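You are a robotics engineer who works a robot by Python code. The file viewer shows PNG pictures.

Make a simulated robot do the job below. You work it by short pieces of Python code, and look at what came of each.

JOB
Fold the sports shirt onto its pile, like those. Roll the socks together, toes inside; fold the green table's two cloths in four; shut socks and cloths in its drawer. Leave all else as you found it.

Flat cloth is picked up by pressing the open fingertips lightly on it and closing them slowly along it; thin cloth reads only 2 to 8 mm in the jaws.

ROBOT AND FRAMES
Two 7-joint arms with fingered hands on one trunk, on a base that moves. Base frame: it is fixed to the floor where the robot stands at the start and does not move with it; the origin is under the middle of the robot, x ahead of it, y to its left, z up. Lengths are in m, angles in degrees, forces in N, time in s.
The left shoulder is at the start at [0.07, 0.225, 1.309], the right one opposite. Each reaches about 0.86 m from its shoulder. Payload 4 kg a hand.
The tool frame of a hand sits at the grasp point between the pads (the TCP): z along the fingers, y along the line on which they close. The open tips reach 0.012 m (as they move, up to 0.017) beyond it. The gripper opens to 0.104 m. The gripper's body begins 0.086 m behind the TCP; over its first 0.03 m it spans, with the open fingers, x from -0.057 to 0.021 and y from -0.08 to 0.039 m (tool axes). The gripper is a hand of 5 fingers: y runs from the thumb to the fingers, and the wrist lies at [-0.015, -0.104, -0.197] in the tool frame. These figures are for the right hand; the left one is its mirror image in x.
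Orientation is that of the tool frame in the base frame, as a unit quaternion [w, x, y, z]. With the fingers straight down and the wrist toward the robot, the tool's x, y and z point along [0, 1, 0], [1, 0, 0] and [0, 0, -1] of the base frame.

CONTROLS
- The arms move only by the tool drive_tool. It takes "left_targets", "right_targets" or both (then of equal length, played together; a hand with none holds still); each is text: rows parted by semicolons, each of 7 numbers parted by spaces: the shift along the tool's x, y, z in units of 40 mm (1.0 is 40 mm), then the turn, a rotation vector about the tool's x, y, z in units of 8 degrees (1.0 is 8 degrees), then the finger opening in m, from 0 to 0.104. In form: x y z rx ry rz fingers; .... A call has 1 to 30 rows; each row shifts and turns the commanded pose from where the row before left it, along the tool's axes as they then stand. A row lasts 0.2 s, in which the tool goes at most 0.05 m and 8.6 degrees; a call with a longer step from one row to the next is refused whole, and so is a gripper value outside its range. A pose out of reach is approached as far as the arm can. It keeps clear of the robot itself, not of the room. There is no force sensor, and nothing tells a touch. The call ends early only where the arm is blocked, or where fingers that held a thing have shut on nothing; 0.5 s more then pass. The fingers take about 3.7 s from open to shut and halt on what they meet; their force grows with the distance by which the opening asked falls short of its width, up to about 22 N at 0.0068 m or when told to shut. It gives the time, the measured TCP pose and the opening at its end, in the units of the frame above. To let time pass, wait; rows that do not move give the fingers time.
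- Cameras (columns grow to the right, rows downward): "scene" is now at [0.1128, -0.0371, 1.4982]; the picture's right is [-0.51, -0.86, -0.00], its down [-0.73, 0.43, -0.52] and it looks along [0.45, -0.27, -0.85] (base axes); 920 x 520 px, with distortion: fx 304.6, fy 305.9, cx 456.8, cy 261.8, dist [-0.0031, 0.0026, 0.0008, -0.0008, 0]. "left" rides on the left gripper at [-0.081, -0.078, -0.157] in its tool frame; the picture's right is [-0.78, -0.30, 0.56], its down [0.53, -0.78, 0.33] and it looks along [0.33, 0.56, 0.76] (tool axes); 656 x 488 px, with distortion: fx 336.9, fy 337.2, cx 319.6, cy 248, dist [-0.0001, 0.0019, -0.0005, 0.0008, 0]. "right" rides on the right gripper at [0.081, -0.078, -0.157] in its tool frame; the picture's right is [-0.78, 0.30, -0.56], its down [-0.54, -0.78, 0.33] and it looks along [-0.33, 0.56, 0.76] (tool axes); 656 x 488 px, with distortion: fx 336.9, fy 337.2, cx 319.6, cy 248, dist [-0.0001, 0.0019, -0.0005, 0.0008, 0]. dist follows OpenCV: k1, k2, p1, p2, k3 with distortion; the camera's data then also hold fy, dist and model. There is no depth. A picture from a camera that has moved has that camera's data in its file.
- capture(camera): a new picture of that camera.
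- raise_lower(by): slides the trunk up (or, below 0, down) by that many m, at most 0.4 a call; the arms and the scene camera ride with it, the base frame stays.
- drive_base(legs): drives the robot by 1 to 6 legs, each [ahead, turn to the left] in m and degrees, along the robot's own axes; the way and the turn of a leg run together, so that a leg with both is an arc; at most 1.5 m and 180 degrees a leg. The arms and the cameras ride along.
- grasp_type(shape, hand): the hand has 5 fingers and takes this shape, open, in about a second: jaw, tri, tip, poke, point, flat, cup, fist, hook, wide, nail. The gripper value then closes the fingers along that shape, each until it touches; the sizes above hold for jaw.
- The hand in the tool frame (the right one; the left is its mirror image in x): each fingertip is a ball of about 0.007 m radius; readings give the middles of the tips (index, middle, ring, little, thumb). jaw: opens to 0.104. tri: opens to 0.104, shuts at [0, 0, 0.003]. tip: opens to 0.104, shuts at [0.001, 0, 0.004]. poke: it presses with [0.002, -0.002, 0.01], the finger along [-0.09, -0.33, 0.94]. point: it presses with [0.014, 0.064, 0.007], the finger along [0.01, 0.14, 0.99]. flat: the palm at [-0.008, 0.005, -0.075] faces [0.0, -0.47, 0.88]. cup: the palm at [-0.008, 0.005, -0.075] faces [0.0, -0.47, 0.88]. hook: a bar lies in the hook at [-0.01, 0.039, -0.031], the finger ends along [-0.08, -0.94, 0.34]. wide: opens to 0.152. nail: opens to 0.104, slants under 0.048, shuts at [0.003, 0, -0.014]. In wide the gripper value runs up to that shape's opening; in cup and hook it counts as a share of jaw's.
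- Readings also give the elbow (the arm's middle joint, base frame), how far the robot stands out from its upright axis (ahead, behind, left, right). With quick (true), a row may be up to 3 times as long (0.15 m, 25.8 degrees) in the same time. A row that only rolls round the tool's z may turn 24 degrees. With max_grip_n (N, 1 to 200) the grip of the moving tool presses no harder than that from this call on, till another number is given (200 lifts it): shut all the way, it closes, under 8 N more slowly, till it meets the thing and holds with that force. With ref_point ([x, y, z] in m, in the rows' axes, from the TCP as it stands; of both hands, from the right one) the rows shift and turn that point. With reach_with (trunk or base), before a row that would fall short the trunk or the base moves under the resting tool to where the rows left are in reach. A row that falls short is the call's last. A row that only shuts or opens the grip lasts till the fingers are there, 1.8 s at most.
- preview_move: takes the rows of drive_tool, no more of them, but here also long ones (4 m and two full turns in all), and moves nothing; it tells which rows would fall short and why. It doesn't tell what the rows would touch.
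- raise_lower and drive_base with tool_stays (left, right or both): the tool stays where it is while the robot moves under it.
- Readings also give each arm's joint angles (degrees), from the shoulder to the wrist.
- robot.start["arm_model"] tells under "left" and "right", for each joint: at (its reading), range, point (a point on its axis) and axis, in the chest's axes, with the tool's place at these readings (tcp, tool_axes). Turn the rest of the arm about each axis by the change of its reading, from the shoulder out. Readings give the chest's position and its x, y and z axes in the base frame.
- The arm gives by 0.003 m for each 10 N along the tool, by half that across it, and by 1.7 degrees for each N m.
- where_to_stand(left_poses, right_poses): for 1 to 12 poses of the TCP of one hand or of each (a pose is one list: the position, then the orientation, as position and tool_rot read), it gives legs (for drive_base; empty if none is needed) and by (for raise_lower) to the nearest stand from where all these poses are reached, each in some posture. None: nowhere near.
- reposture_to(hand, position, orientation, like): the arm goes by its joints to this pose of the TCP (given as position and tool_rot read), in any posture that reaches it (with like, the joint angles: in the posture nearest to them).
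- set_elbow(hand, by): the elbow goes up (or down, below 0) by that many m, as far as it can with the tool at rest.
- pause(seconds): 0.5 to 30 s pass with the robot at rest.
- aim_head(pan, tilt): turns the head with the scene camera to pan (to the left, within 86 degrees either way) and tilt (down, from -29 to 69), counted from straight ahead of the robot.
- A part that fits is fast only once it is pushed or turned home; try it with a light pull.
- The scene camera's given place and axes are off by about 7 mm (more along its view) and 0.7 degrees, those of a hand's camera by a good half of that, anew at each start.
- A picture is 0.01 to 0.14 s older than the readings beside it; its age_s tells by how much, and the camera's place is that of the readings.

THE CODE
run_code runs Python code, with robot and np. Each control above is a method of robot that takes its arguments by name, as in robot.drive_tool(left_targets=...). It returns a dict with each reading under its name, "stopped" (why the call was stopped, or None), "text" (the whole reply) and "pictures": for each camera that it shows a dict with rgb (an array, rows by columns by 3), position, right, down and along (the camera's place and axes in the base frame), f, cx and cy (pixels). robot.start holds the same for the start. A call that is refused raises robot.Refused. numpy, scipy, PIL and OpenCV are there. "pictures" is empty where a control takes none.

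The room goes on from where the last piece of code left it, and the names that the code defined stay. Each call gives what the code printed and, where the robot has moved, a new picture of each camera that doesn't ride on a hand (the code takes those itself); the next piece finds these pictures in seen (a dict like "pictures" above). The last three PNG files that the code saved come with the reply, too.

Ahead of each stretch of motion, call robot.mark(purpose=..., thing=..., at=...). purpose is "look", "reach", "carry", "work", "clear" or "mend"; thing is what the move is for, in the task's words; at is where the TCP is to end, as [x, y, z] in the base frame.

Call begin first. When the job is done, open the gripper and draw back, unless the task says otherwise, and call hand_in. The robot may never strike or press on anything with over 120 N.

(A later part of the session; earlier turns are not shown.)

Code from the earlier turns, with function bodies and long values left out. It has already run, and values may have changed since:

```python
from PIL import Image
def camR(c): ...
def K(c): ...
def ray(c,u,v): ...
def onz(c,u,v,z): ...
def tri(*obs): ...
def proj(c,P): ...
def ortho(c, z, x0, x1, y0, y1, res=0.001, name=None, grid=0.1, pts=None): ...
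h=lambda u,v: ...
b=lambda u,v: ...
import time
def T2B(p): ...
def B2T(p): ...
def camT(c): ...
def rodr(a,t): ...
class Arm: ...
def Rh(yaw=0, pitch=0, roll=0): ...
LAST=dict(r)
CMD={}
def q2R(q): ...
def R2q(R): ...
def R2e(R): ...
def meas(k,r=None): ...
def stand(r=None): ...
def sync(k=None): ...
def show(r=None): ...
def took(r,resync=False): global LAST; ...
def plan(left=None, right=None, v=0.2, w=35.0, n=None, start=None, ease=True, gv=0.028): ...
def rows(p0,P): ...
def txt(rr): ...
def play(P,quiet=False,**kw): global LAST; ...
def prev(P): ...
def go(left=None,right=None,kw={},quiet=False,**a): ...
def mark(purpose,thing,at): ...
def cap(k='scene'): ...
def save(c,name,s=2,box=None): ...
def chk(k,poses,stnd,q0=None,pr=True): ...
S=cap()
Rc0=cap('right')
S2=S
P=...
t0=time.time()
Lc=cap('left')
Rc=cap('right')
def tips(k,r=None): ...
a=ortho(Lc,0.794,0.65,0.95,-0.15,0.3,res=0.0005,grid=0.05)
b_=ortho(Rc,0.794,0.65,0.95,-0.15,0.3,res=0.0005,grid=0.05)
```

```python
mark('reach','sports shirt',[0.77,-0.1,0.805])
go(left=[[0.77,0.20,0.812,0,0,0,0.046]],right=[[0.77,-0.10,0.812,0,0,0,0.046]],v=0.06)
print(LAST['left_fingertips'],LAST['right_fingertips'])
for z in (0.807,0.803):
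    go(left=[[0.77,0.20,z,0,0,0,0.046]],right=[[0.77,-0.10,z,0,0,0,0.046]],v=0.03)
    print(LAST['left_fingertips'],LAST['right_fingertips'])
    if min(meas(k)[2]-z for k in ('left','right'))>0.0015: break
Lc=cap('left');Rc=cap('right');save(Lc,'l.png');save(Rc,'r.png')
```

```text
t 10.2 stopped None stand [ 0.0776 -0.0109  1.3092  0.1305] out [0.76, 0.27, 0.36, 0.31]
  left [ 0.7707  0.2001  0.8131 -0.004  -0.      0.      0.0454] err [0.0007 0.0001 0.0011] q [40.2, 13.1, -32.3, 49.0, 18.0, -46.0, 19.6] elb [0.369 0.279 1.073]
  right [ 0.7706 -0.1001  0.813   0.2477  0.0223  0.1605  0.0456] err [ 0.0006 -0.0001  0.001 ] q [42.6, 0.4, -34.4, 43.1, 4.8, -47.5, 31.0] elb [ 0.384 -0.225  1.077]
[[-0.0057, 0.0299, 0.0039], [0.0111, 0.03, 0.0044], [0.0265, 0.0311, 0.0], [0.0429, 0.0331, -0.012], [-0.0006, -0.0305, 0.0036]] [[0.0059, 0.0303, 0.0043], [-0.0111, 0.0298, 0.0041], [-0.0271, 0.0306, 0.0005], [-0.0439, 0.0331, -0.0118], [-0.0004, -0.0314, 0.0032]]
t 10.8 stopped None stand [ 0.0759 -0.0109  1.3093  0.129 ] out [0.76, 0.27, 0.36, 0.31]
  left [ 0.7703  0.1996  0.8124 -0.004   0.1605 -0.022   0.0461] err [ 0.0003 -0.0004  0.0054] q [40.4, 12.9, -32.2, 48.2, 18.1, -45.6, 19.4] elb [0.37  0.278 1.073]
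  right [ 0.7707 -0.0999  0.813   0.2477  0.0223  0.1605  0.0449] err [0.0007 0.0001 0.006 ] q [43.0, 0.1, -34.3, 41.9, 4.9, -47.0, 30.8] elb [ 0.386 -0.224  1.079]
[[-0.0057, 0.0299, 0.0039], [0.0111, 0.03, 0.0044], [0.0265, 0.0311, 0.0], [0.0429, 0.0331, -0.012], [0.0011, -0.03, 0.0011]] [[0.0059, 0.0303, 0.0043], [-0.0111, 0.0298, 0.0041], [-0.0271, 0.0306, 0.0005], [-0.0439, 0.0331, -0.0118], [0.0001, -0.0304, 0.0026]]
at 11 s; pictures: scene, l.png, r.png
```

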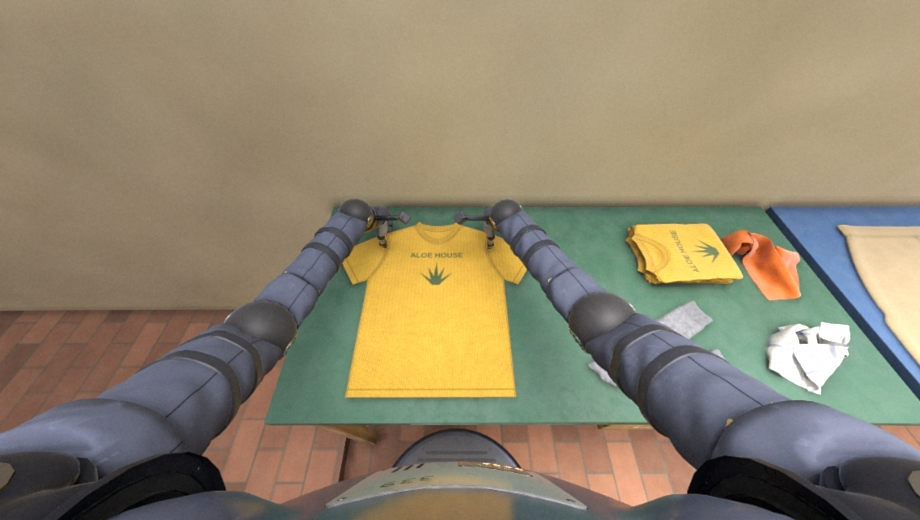

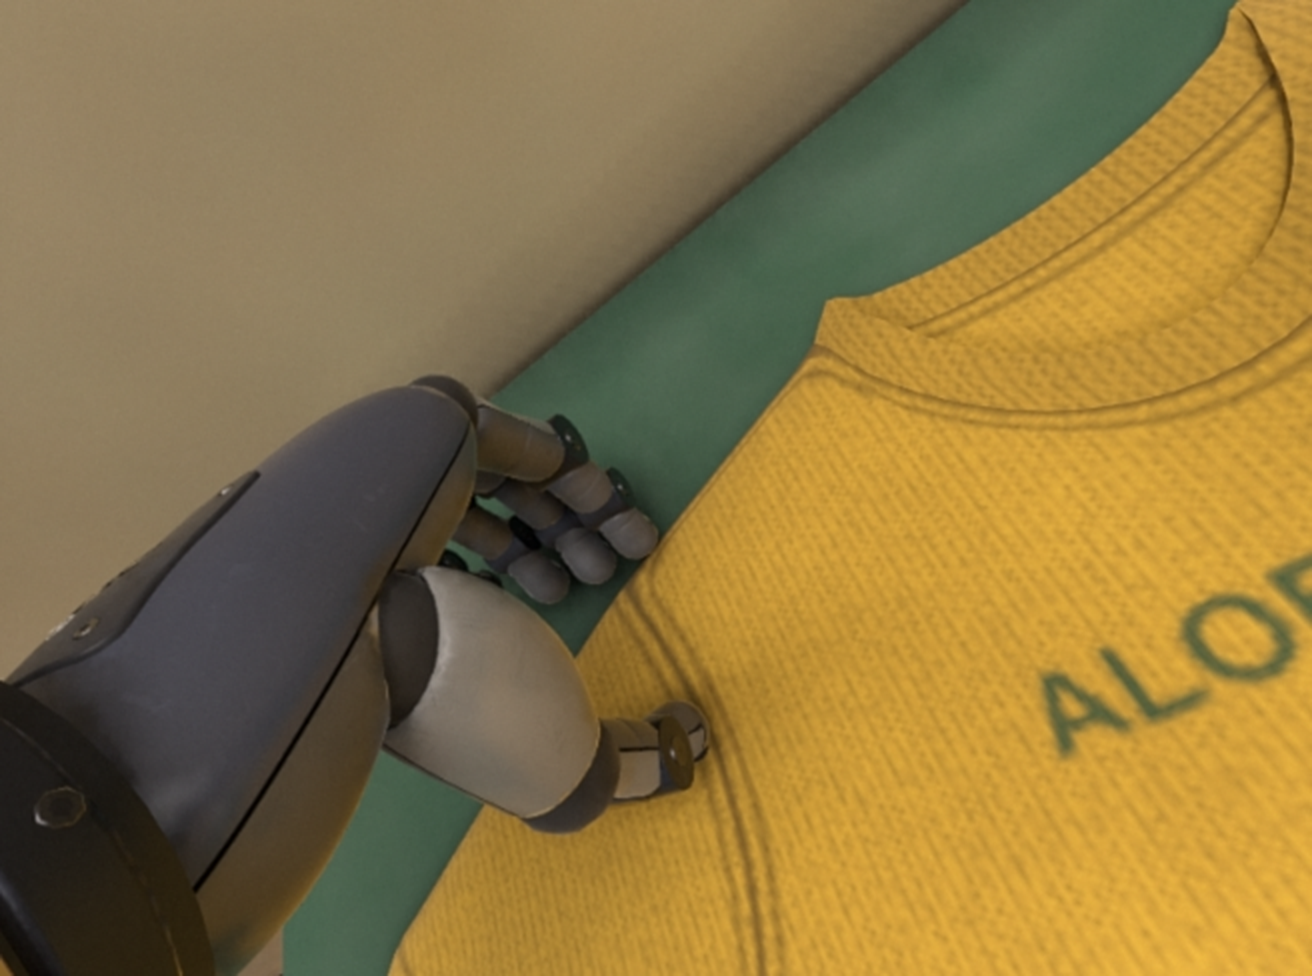

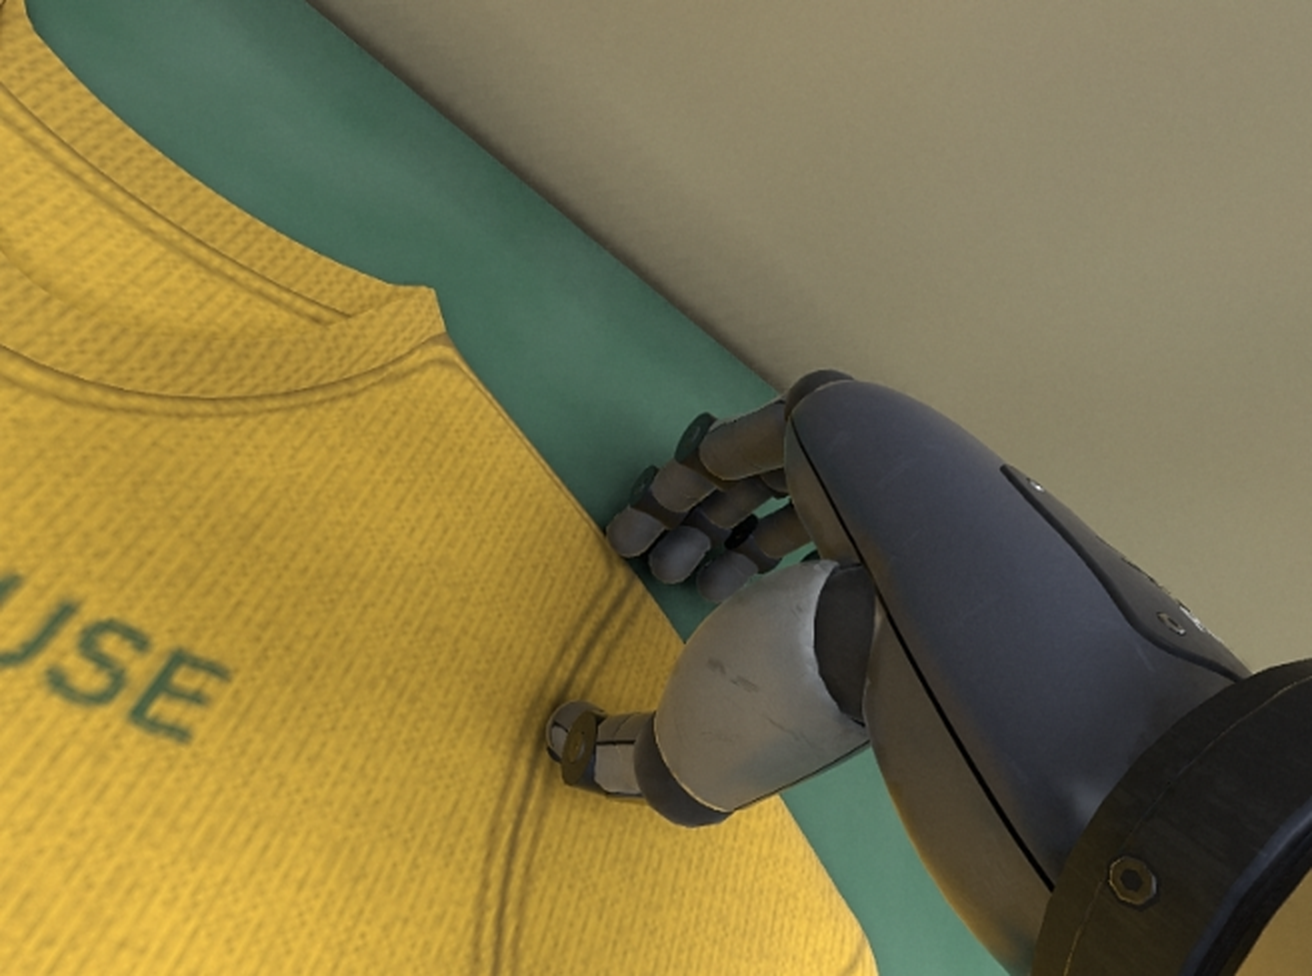

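```python
def close(hands,n=None,extra=2,dz=0,dp=0,g=0.0,shift=None,**kw):
    P={}
    n=n or int(np.ceil(max(CMD[k][6]-g for k in hands)/0.004))
    for k in hands:
        a=np.repeat(CMD[k][None],n+extra,0)
        a[:n,6]=np.linspace(CMD[k][6],g,n+1)[1:];a[n:,6]=g
        f=np.minimum(np.arange(1,n+extra+1)/2,1)
        a[:,2]+=dz*f;a[:,4]+=dp*f
        if shift and k in shift: a[:,:3]+=np.minimum(np.arange(1,n+extra+1)/n,1)[:,None]*np.array(shift[k])
        P[k]=a
    return play(P,**kw)
def hc(s=1.5):
    global Lc,Rc
    Lc=cap('left');Rc=cap('right')
    im=np.hstack([Lc['rgb'],Rc['rgb']]);Image.fromarray(im).resize((int(im.shape[1]*s),int(im.shape[0]*s)),Image.LANCZOS).save('h.png')
close(['left','right'],dz=0.001,dp=-4)
print(LAST['left_fingertips'],LAST['right_fingertips'])
hc()
```

```text
STOPPED t: 17.3
left_position: [0.6887, 0.3994, 0.8126]
left_tool_rot: [-0.02, 0.604, 0.796, -0.029]
left_gripper_width: 0.0
left_shape: jaw
left_fingertips: [[-0.0074, 0.0039, 0.0037], [0.0133, -0.0003, 0.0043], [0.027, -0.001, -0.0003], [0.0425, 0.0016, -0.0124], [0.0024, 0.002, 0.0022]]
left_joint angles: [43.3, 11.7, -32.2, 44.1, 20.9, -48.6, 16.7]
left_elbow: [0.296, 0.364, 1.084]
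right_position: [0.7695, 0.1112, 0.813]
right_tool_rot: [-0.021, 0.604, 0.797, -0.023]
right_gripper_width: 0.006
right_shape: jaw
right_fingertips: [[0.0081, 0.012, 0.0041], [-0.0118, 0.009, 0.0031], [-0.0267, 0.0055, 
t 17.3 stopped stopped in row 14 (left hand): the held thing left the tool; the commanded pose is now the measured one stand [ 0.0774 -0.0107  1.3089  0.136 ] out [0.75, 0.27, 0.35, 0.31]
  left [ 0.7707  0.1995  0.8126  0.0115 -4.0341 -0.1834  0.    ] err [ 0.0007 -0.0005  0.0046] q [43.3, 11.7, -32.2, 44.1, 20.9, -48.6, 16.7] elb [0.383 0.271 1.084]
  right [ 0.7711 -0.0998  0.813   0.0974 -3.5528  0.3263  0.006 ] err [0.0011 0.0002 0.005 ] q [45.5, -1.0, -33.4, 38.1, 7.9, -48.9, 27.9] elb [ 0.395 -0.218  1.09 ]
[[-0.0074, 0.0039, 0.0037], [0.0133, -0.0003, 0.0043], [0.027, -0.001, -0.0003], [0.0425, 0.0016, -0.0124], [0.0024, 0.002, 0.0022]] [[0.0081, 0.012, 0.0041], [-0.0118, 0.009, 0.0031], [-0.0267, 0.0055, 0.0004], [-0.042, 0.0077, -0.0126], [0.0019, -0.0007, -0.0002]]
at 17 s; pictures: scene, h.png
```

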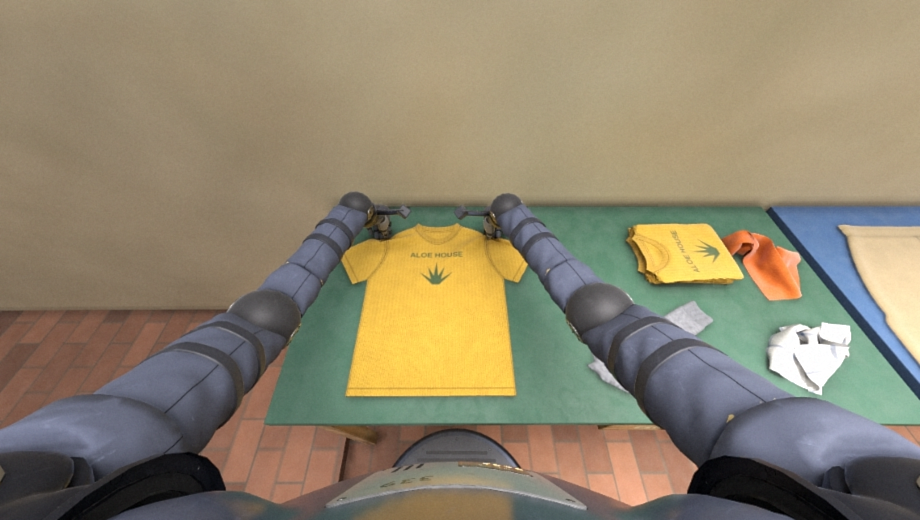

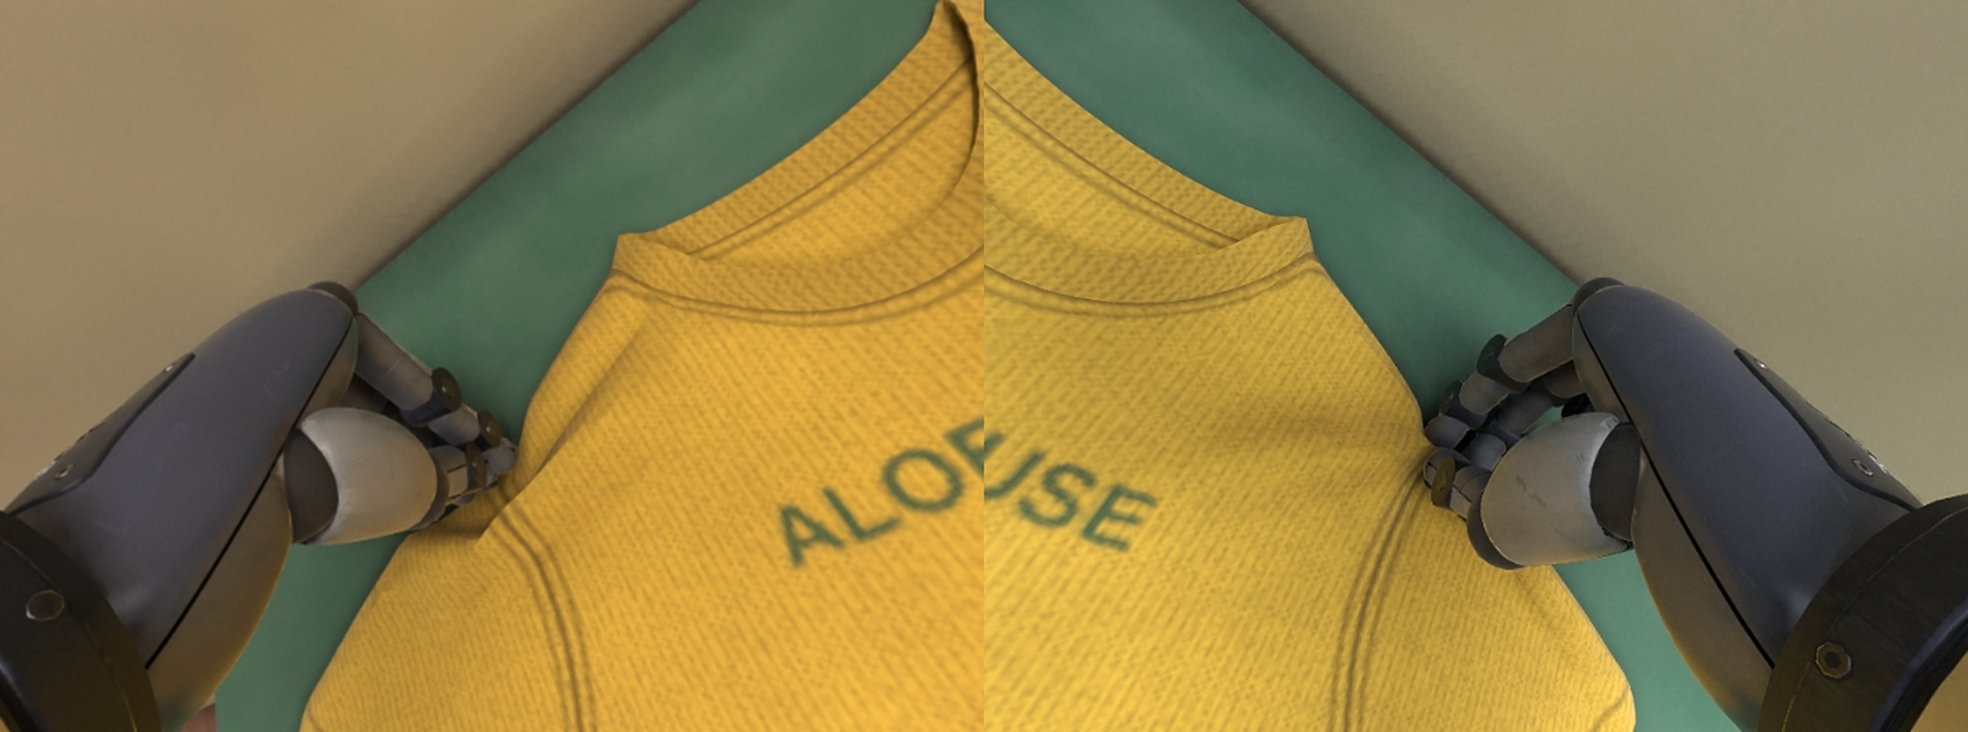

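```python
save(Lc,'l.png',5,(230,210,450,400));save(Rc,'r.png',5,(210,210,430,400))
print(LAST['text'][-900:])
```

```text
.084]
right_position: [0.7695, 0.1112, 0.813]
right_tool_rot: [-0.021, 0.604, 0.797, -0.023]
right_gripper_width: 0.006
right_shape: jaw
right_fingertips: [[0.0081, 0.012, 0.0041], [-0.0118, 0.009, 0.0031], [-0.0267, 0.0055, 0.0004], [-0.042, 0.0077, -0.0126], [0.0019, -0.0007, -0.0002]]
right_joint angles: [45.5, -1.0, -33.4, 38.1, 7.9, -48.9, 27.9]
right_elbow: [0.439, -0.104, 1.09]
left joints allow a turn about the tool's z of: [30.0, -50.0]
right joints allow a turn about the tool's z of: [30.0, -30.0]
trunk travel left (down, up): [-0.804, 0.136]
robot x, y, heading: [0.0791, 0.0126, 15.5]
stands out: [0.75, 0.27, 0.35, 0.31]
chest position: [0.0774, 0.0105, 1.3089]
chest axes: [[0.9625, 0.2712, 0.0004], [-0.2712, 0.9625, -0.0001], [-0.0004, 0.0, 1.0]]
head pan, tilt: [0.1, 55.0]
stopped in row 14 (left hand): the held thing left the tool; the commanded pose is now the measured one
at 17 s; pictures: l.png, r.png
```

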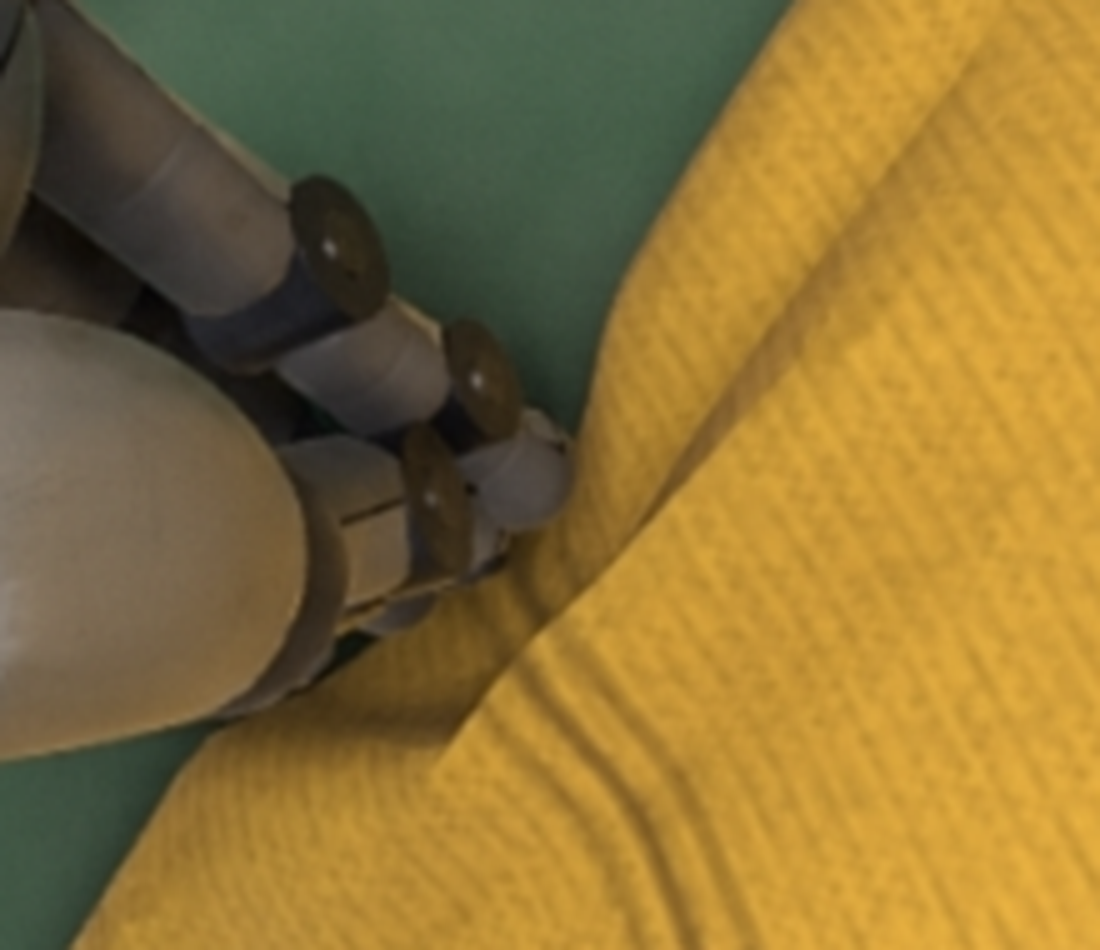

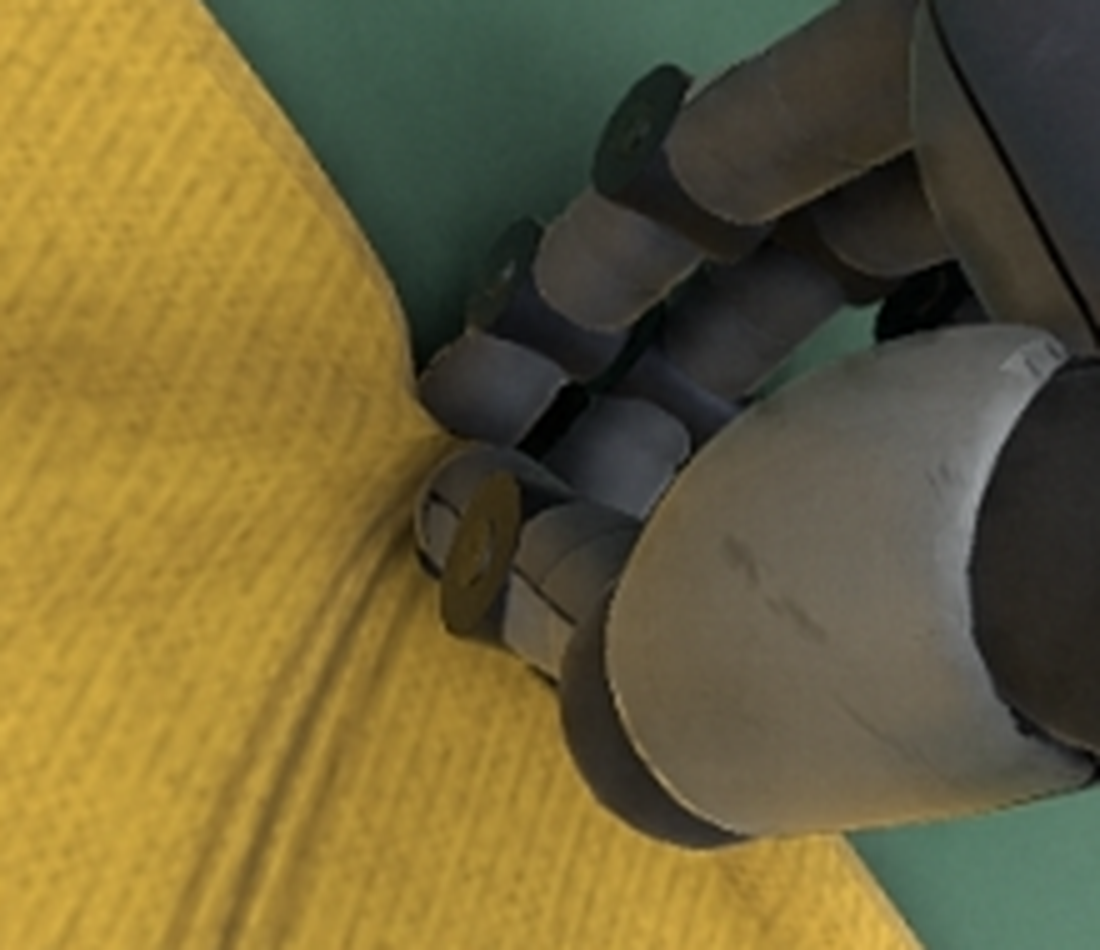

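```python
CMD['left'][6]=0;CMD['right'][6]=0
mark('mend','sports shirt',[0.755,0.195,0.835])
P=plan(left=[[0.768,0.2,0.835,0,0,0,0.0],[0.745,0.19,0.838,0,0,0,0.0]],right=[[0.771,-0.1,0.828,0,-2,0,0.0],[0.771,-0.1,0.835,0,0,0,0.0]],v=0.04)
P['left'][1:,6]=0.05
play(P)
print(LAST['left_fingertips'],LAST['right_fingertips'])
hc()
```

```text
t 19.4 stopped None stand [ 0.078  -0.0108  1.3091  0.1305] out [0.74, 0.27, 0.38, 0.31]
  left [ 0.7452  0.191   0.8364 -0.004   0.1605 -0.022   0.0491] err [ 0.0002  0.001  -0.0016] q [34.9, 16.3, -31.6, 63.8, 15.7, -54.1, 23.7] elb [0.344 0.298 1.057]
  right [ 0.7713 -0.0999  0.8336  0.0868 -0.274  -0.2076  0.0059] err [ 0.0003  0.0001 -0.0014] q [42.5, 1.2, -33.9, 47.8, 5.0, -52.2, 30.5] elb [ 0.383 -0.231  1.077]
[[-0.0056, 0.0317, 0.0042], [0.0113, 0.0318, 0.0038], [0.0272, 0.0326, -0.0003], [0.0425, 0.0353, -0.0111], [0.0, -0.0334, 0.0034]] [[0.0081, 0.012, 0.0041], [-0.0118, 0.009, 0.0031], [-0.0267, 0.0055, 0.0004], [-0.042, 0.0077, -0.0126], [0.0019, -0.0007, -0.0002]]
at 19 s; pictures: scene, h.png
```

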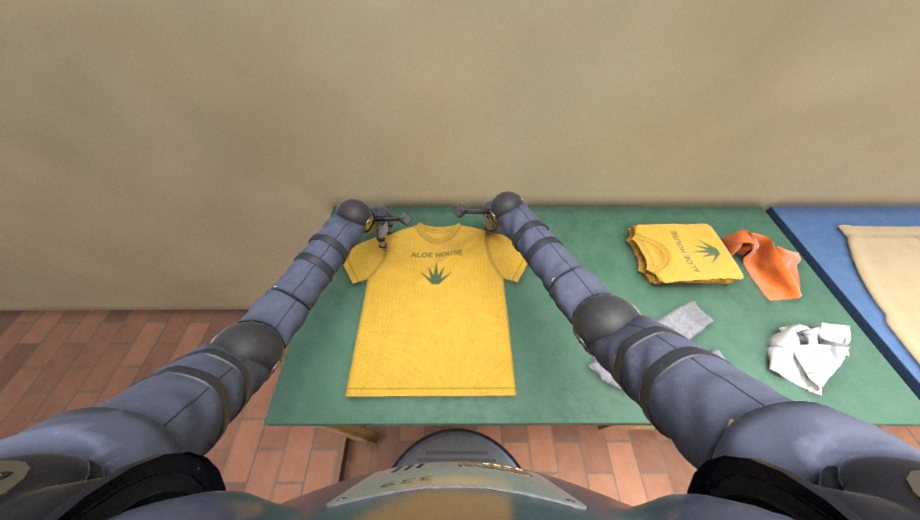

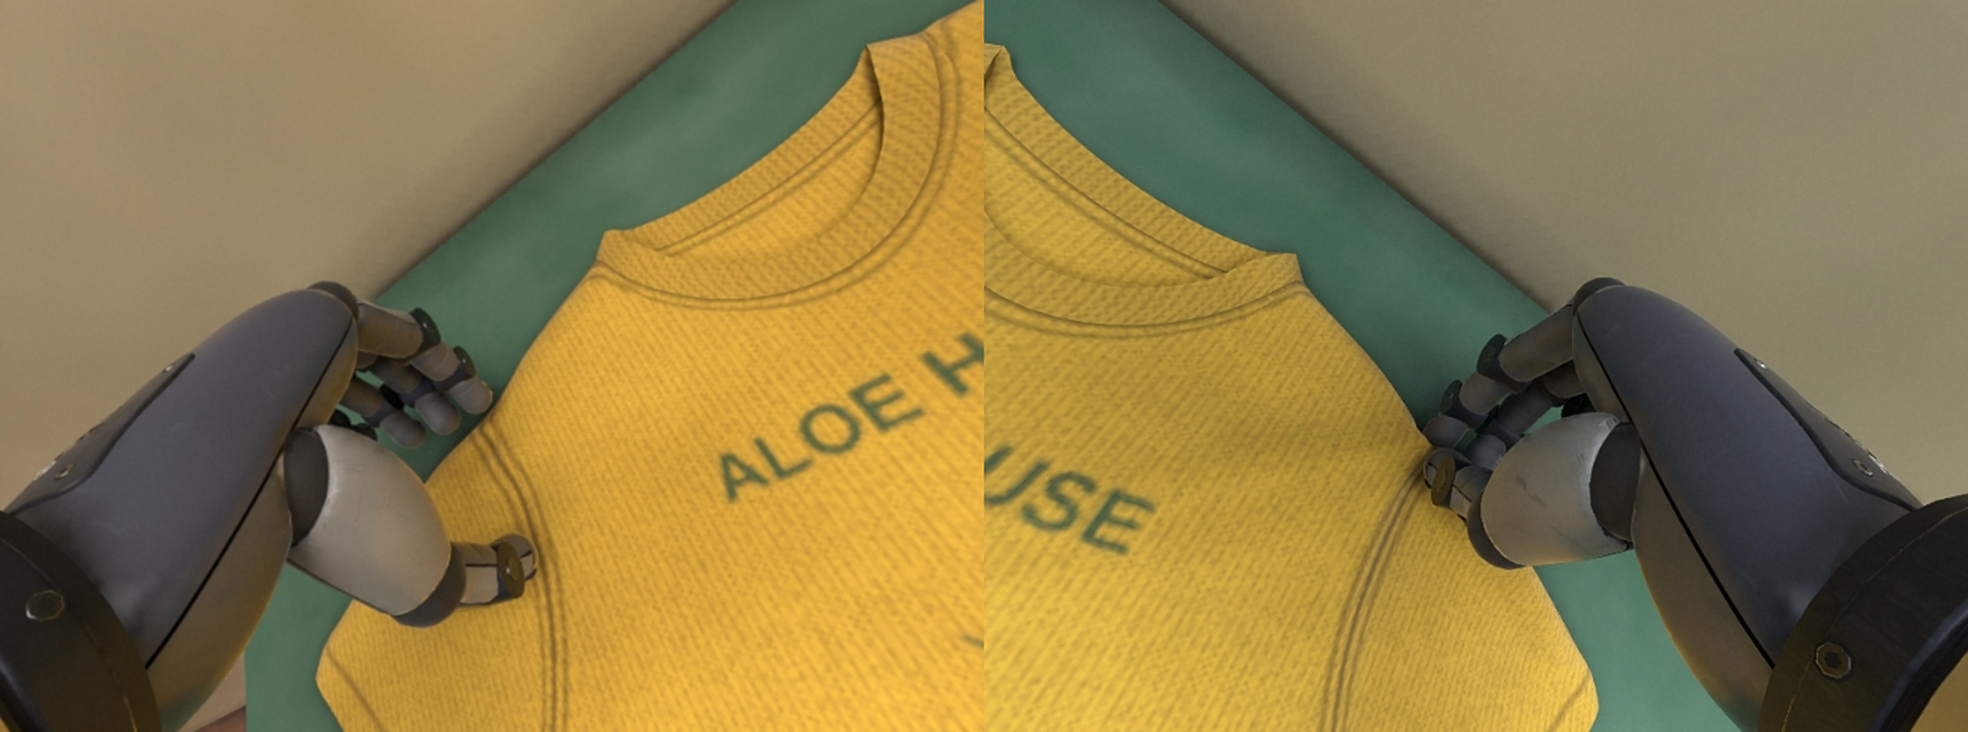

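```python
print(onz(Lc,*[(x+.5)/1.5-.5 for x in (480,427)],0.804))
sync();CMD['left'][6]=0.05;CMD['right'][6]=0
go(left=[[0.75,0.198,0.82,0,0,0,0.046],[0.75,0.198,0.810,0,0,0,0.046]],v=0.04,gv=0)
def shut(hands,n=2,g=0.0,f=None,**kw):
    P={k:np.repeat(np.r_[CMD[k][:6],g][None],n,0) for k in hands}
    if f: kw['max_grip_n']=f
    r=play(P,**kw)
    for k in hands: print(k,'tips',LAST[k+'_fingertips'])
    return r
shut(['left'],n=3,f=7.5)
hc()
```

```text
[0.7794 0.2021 0.804 ]
t 21.1 stopped None stand [ 0.0772 -0.011   1.3092  0.136 ] out [0.74, 0.27, 0.38, 0.31]
  left [ 0.7511  0.1976  0.8132 -0.0041  0.4121  0.0253  0.0454] err [ 0.0011 -0.0004  0.0032] q [35.8, 15.0, -31.7, 57.0, 16.1, -48.6, 22.0] elb [0.349 0.29  1.059]
  right [ 0.7709 -0.0999  0.8339  0.0868 -0.274  -0.2076  0.0059] err [-0.0003 -0.      0.0003] q [42.5, 1.2, -33.9, 47.7, 5.1, -52.1, 30.5] elb [ 0.383 -0.231  1.077]
t 23.9 stopped None stand [ 0.0769 -0.0111  1.3091  0.1305] out [0.74, 0.27, 0.38, 0.31]
  left [ 0.7507  0.1968  0.8139 -0.0732  0.3212 -0.0438  0.    ] err [ 0.0007 -0.0012  0.0039] q [35.8, 15.0, -31.7, 57.1, 16.2, -48.9, 22.0] elb [0.349 0.29  1.059]
  right [ 0.7707 -0.0999  0.8341  0.0868 -0.274  -0.2076  0.0059] err [-0.0005 -0.0001  0.0005] q [42.5, 1.2, -33.9, 47.7, 5.1, -52.1, 30.5] elb [ 0.383 -0.231  1.077]
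left tips [[-0.0061, 0.0018, 0.0039], [0.0117, 0.0036, 0.0052], [0.0284, 0.0, -0.0003], [0.0431, 0.0013, -0.0121], [-0.0001, -0.0132, 0.004]]
at 24 s; pictures: scene, h.png
```

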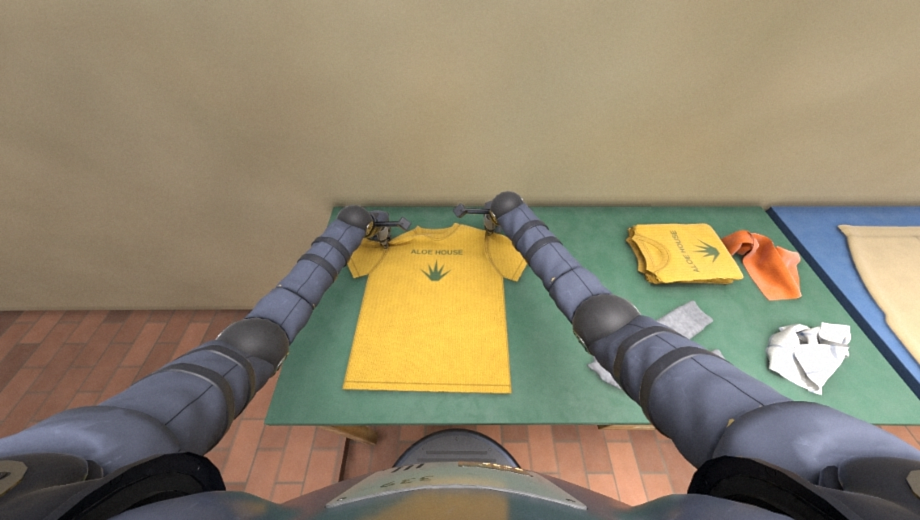

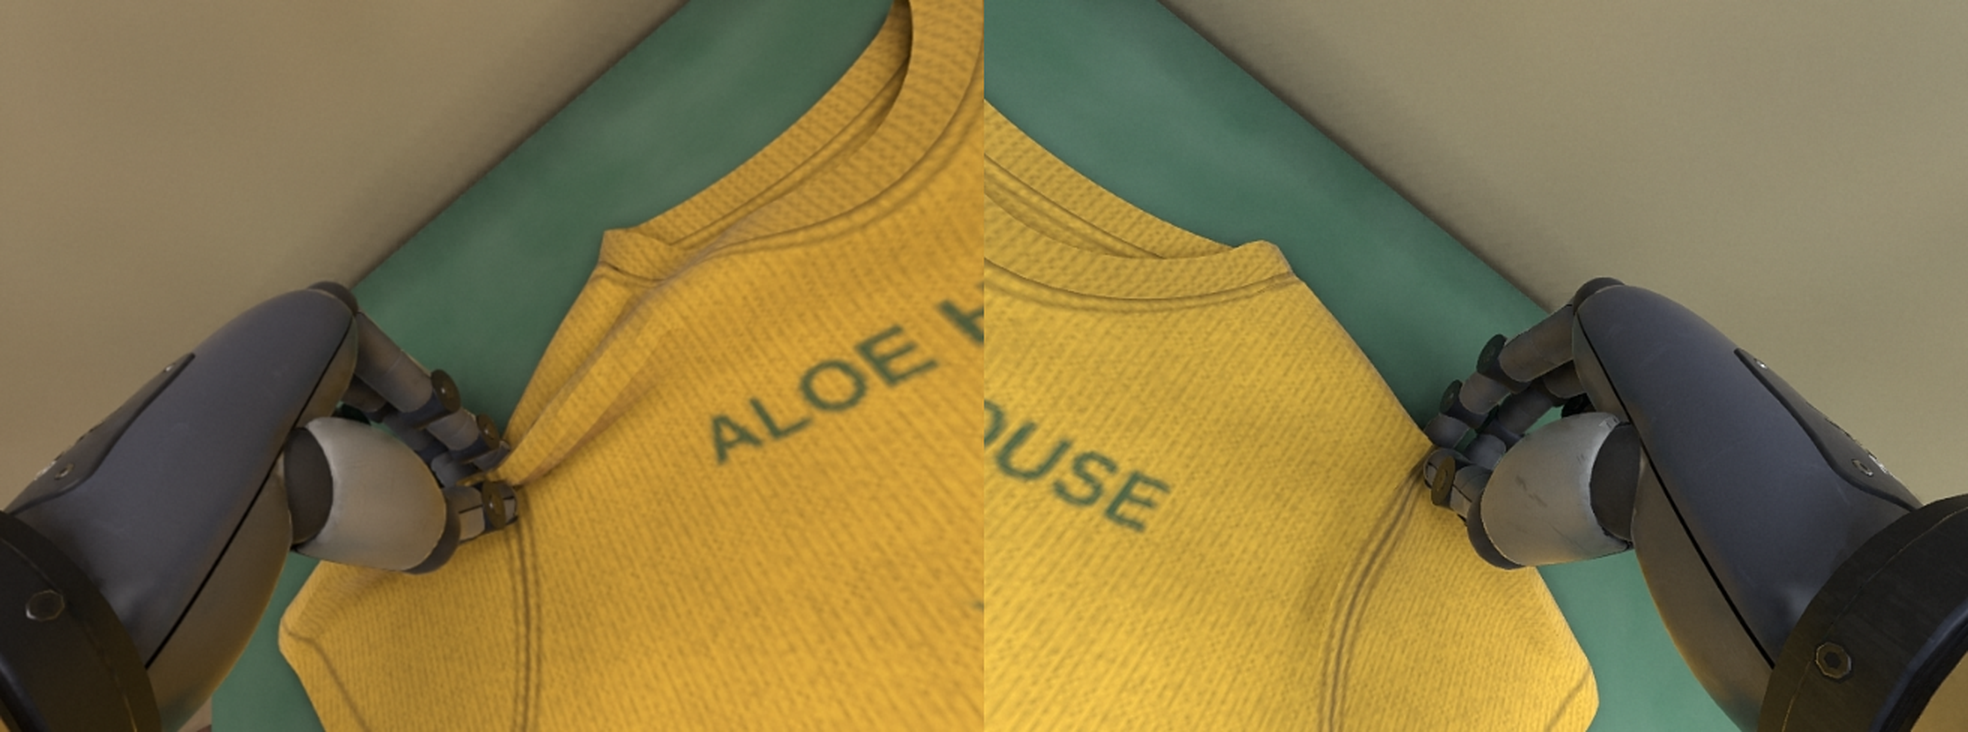

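```python
mark('work','sports shirt',[0.77,-0.1,1.28])
go(left=[[0.755,0.198,0.85,0,5,0,0],[0.76,0.198,0.97,0,20,0,0]],right=[[0.771,-0.1,0.865,0,5,0,0],[0.765,-0.1,0.98,0,20,0,0]],v=0.12)
print(LAST['left_fingertips'],LAST['right_fingertips'])
hc()
```

```text
t 26.1 stopped None stand [ 0.0779 -0.0107  1.3089  0.1305] out [0.73, 0.27, 0.42, 0.36]
  left [ 0.7602  0.1977  0.9698  0.0556 19.9901  0.1298  0.    ] err [ 0.0002 -0.0003 -0.0002] q [30.1, 22.6, -27.6, 88.7, 6.6, -54.7, 30.7] elb [0.317 0.333 1.051]
  right [ 0.7648 -0.1005  0.9807 -0.1256 20.0835  0.2322  0.0057] err [-0.0002 -0.0005  0.0007] q [37.5, 13.5, -40.6, 84.9, -3.4, -61.6, 44.2] elb [ 0.358 -0.299  1.061]
[[-0.0065, 0.0036, 0.0038], [0.0112, 0.0024, 0.0053], [0.0284, 0.0, -0.0003], [0.0431, 0.0013, -0.0121], [0.0, -0.0124, 0.0038]] [[0.007, 0.0134, 0.0037], [-0.0118, 0.009, 0.0031], [-0.0267, 0.0055, 0.0004], [-0.042, 0.0077, -0.0126], [0.0019, -0.0007, -0.0002]]
at 26 s; pictures: scene, h.png
```

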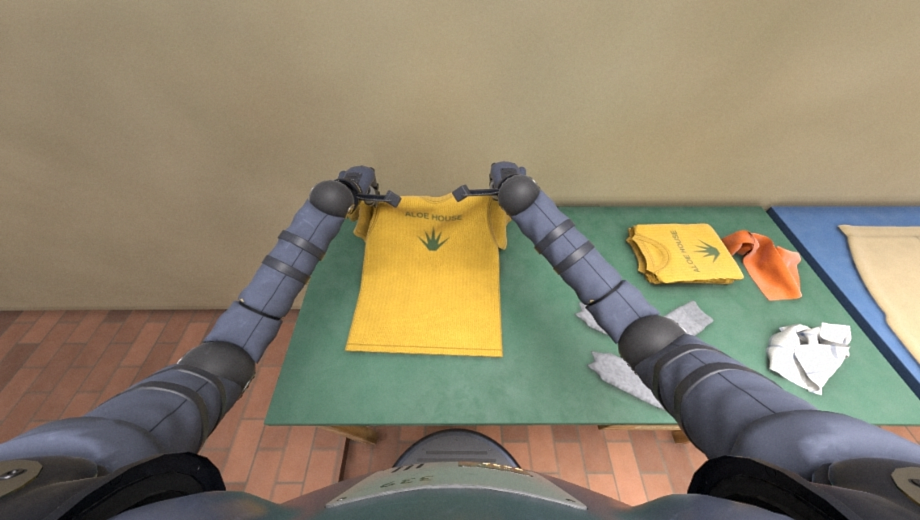

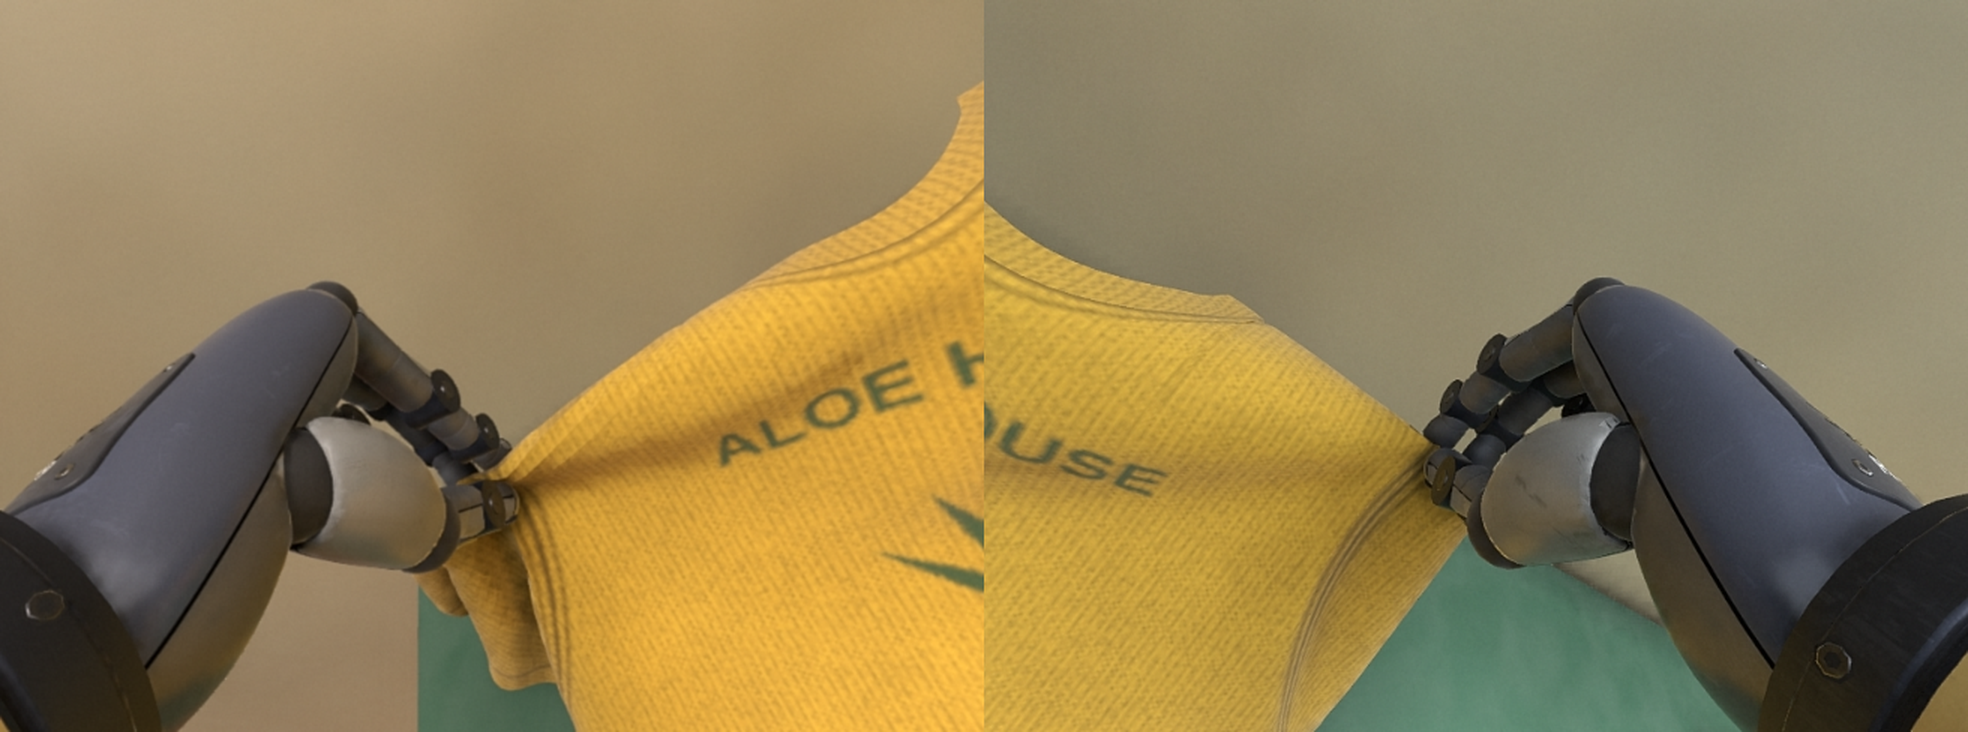

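```python
P=plan(left=[[0.77,0.198,1.12,0,35,0,0],[0.775,0.198,1.265,0,45,0,0]],right=[[0.772,-0.1,1.135,0,35,0,0],[0.775,-0.1,1.28,0,45,0,0]],v=0.14)
prev(P);play(P)
print(LAST['left_fingertips'],LAST['right_fingertips'])
hc();S=cap();save(S,'s.png',4,(280,80,600,350))
```

```text
every row is in reach
left fingertips at the last pose, as now bent (base frame): [[0.7, 0.394, 1.265], [0.696, 0.411, 1.264], [0.686, 0.425, 1.266], [0.675, 0.438, 1.276], [0.688, 0.397, 1.254]]
right fingertips at the last pose, as now bent (base frame): [[0.782, 0.121, 1.287], [0.784, 0.102, 1.284], [0.784, 0.086, 1.284], [0.781, 0.07, 1.294], [0.772, 0.113, 1.279]]
t 30.3 stopped None stand [ 0.0781 -0.0107  1.3089  0.1305] out [0.72, 0.27, 0.43, 0.36]
  left [ 0.7746  0.1977  1.2656 -0.2821 45.1157  0.4163  0.    ] err [-0.0004 -0.0003  0.0006] q [46.7, 23.9, -21.6, 106.8, 6.0, -65.3, 28.6] elb [0.381 0.342 1.113]
  right [ 0.7741 -0.101   1.28   -0.2012 45.2267  0.4581  0.0057] err [-0.0009 -0.001   0.    ] q [54.6, 13.1, -34.8, 103.0, -5.9, -73.2, 38.6] elb [ 0.422 -0.299  1.135]
[[-0.0065, 0.0036, 0.0038], [0.0112, 0.0024, 0.0053], [0.0284, 0.0, -0.0003], [0.0431, 0.0013, -0.0121], [0.0, -0.0124, 0.0038]] [[0.007, 0.0134, 0.0037], [-0.0118, 0.009, 0.0031], [-0.0267, 0.0055, 0.0004], [-0.042, 0.0077, -0.0126], [0.0019, -0.0007, -0.0002]]
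at 31 s; pictures: scene, h.png, s.png
```

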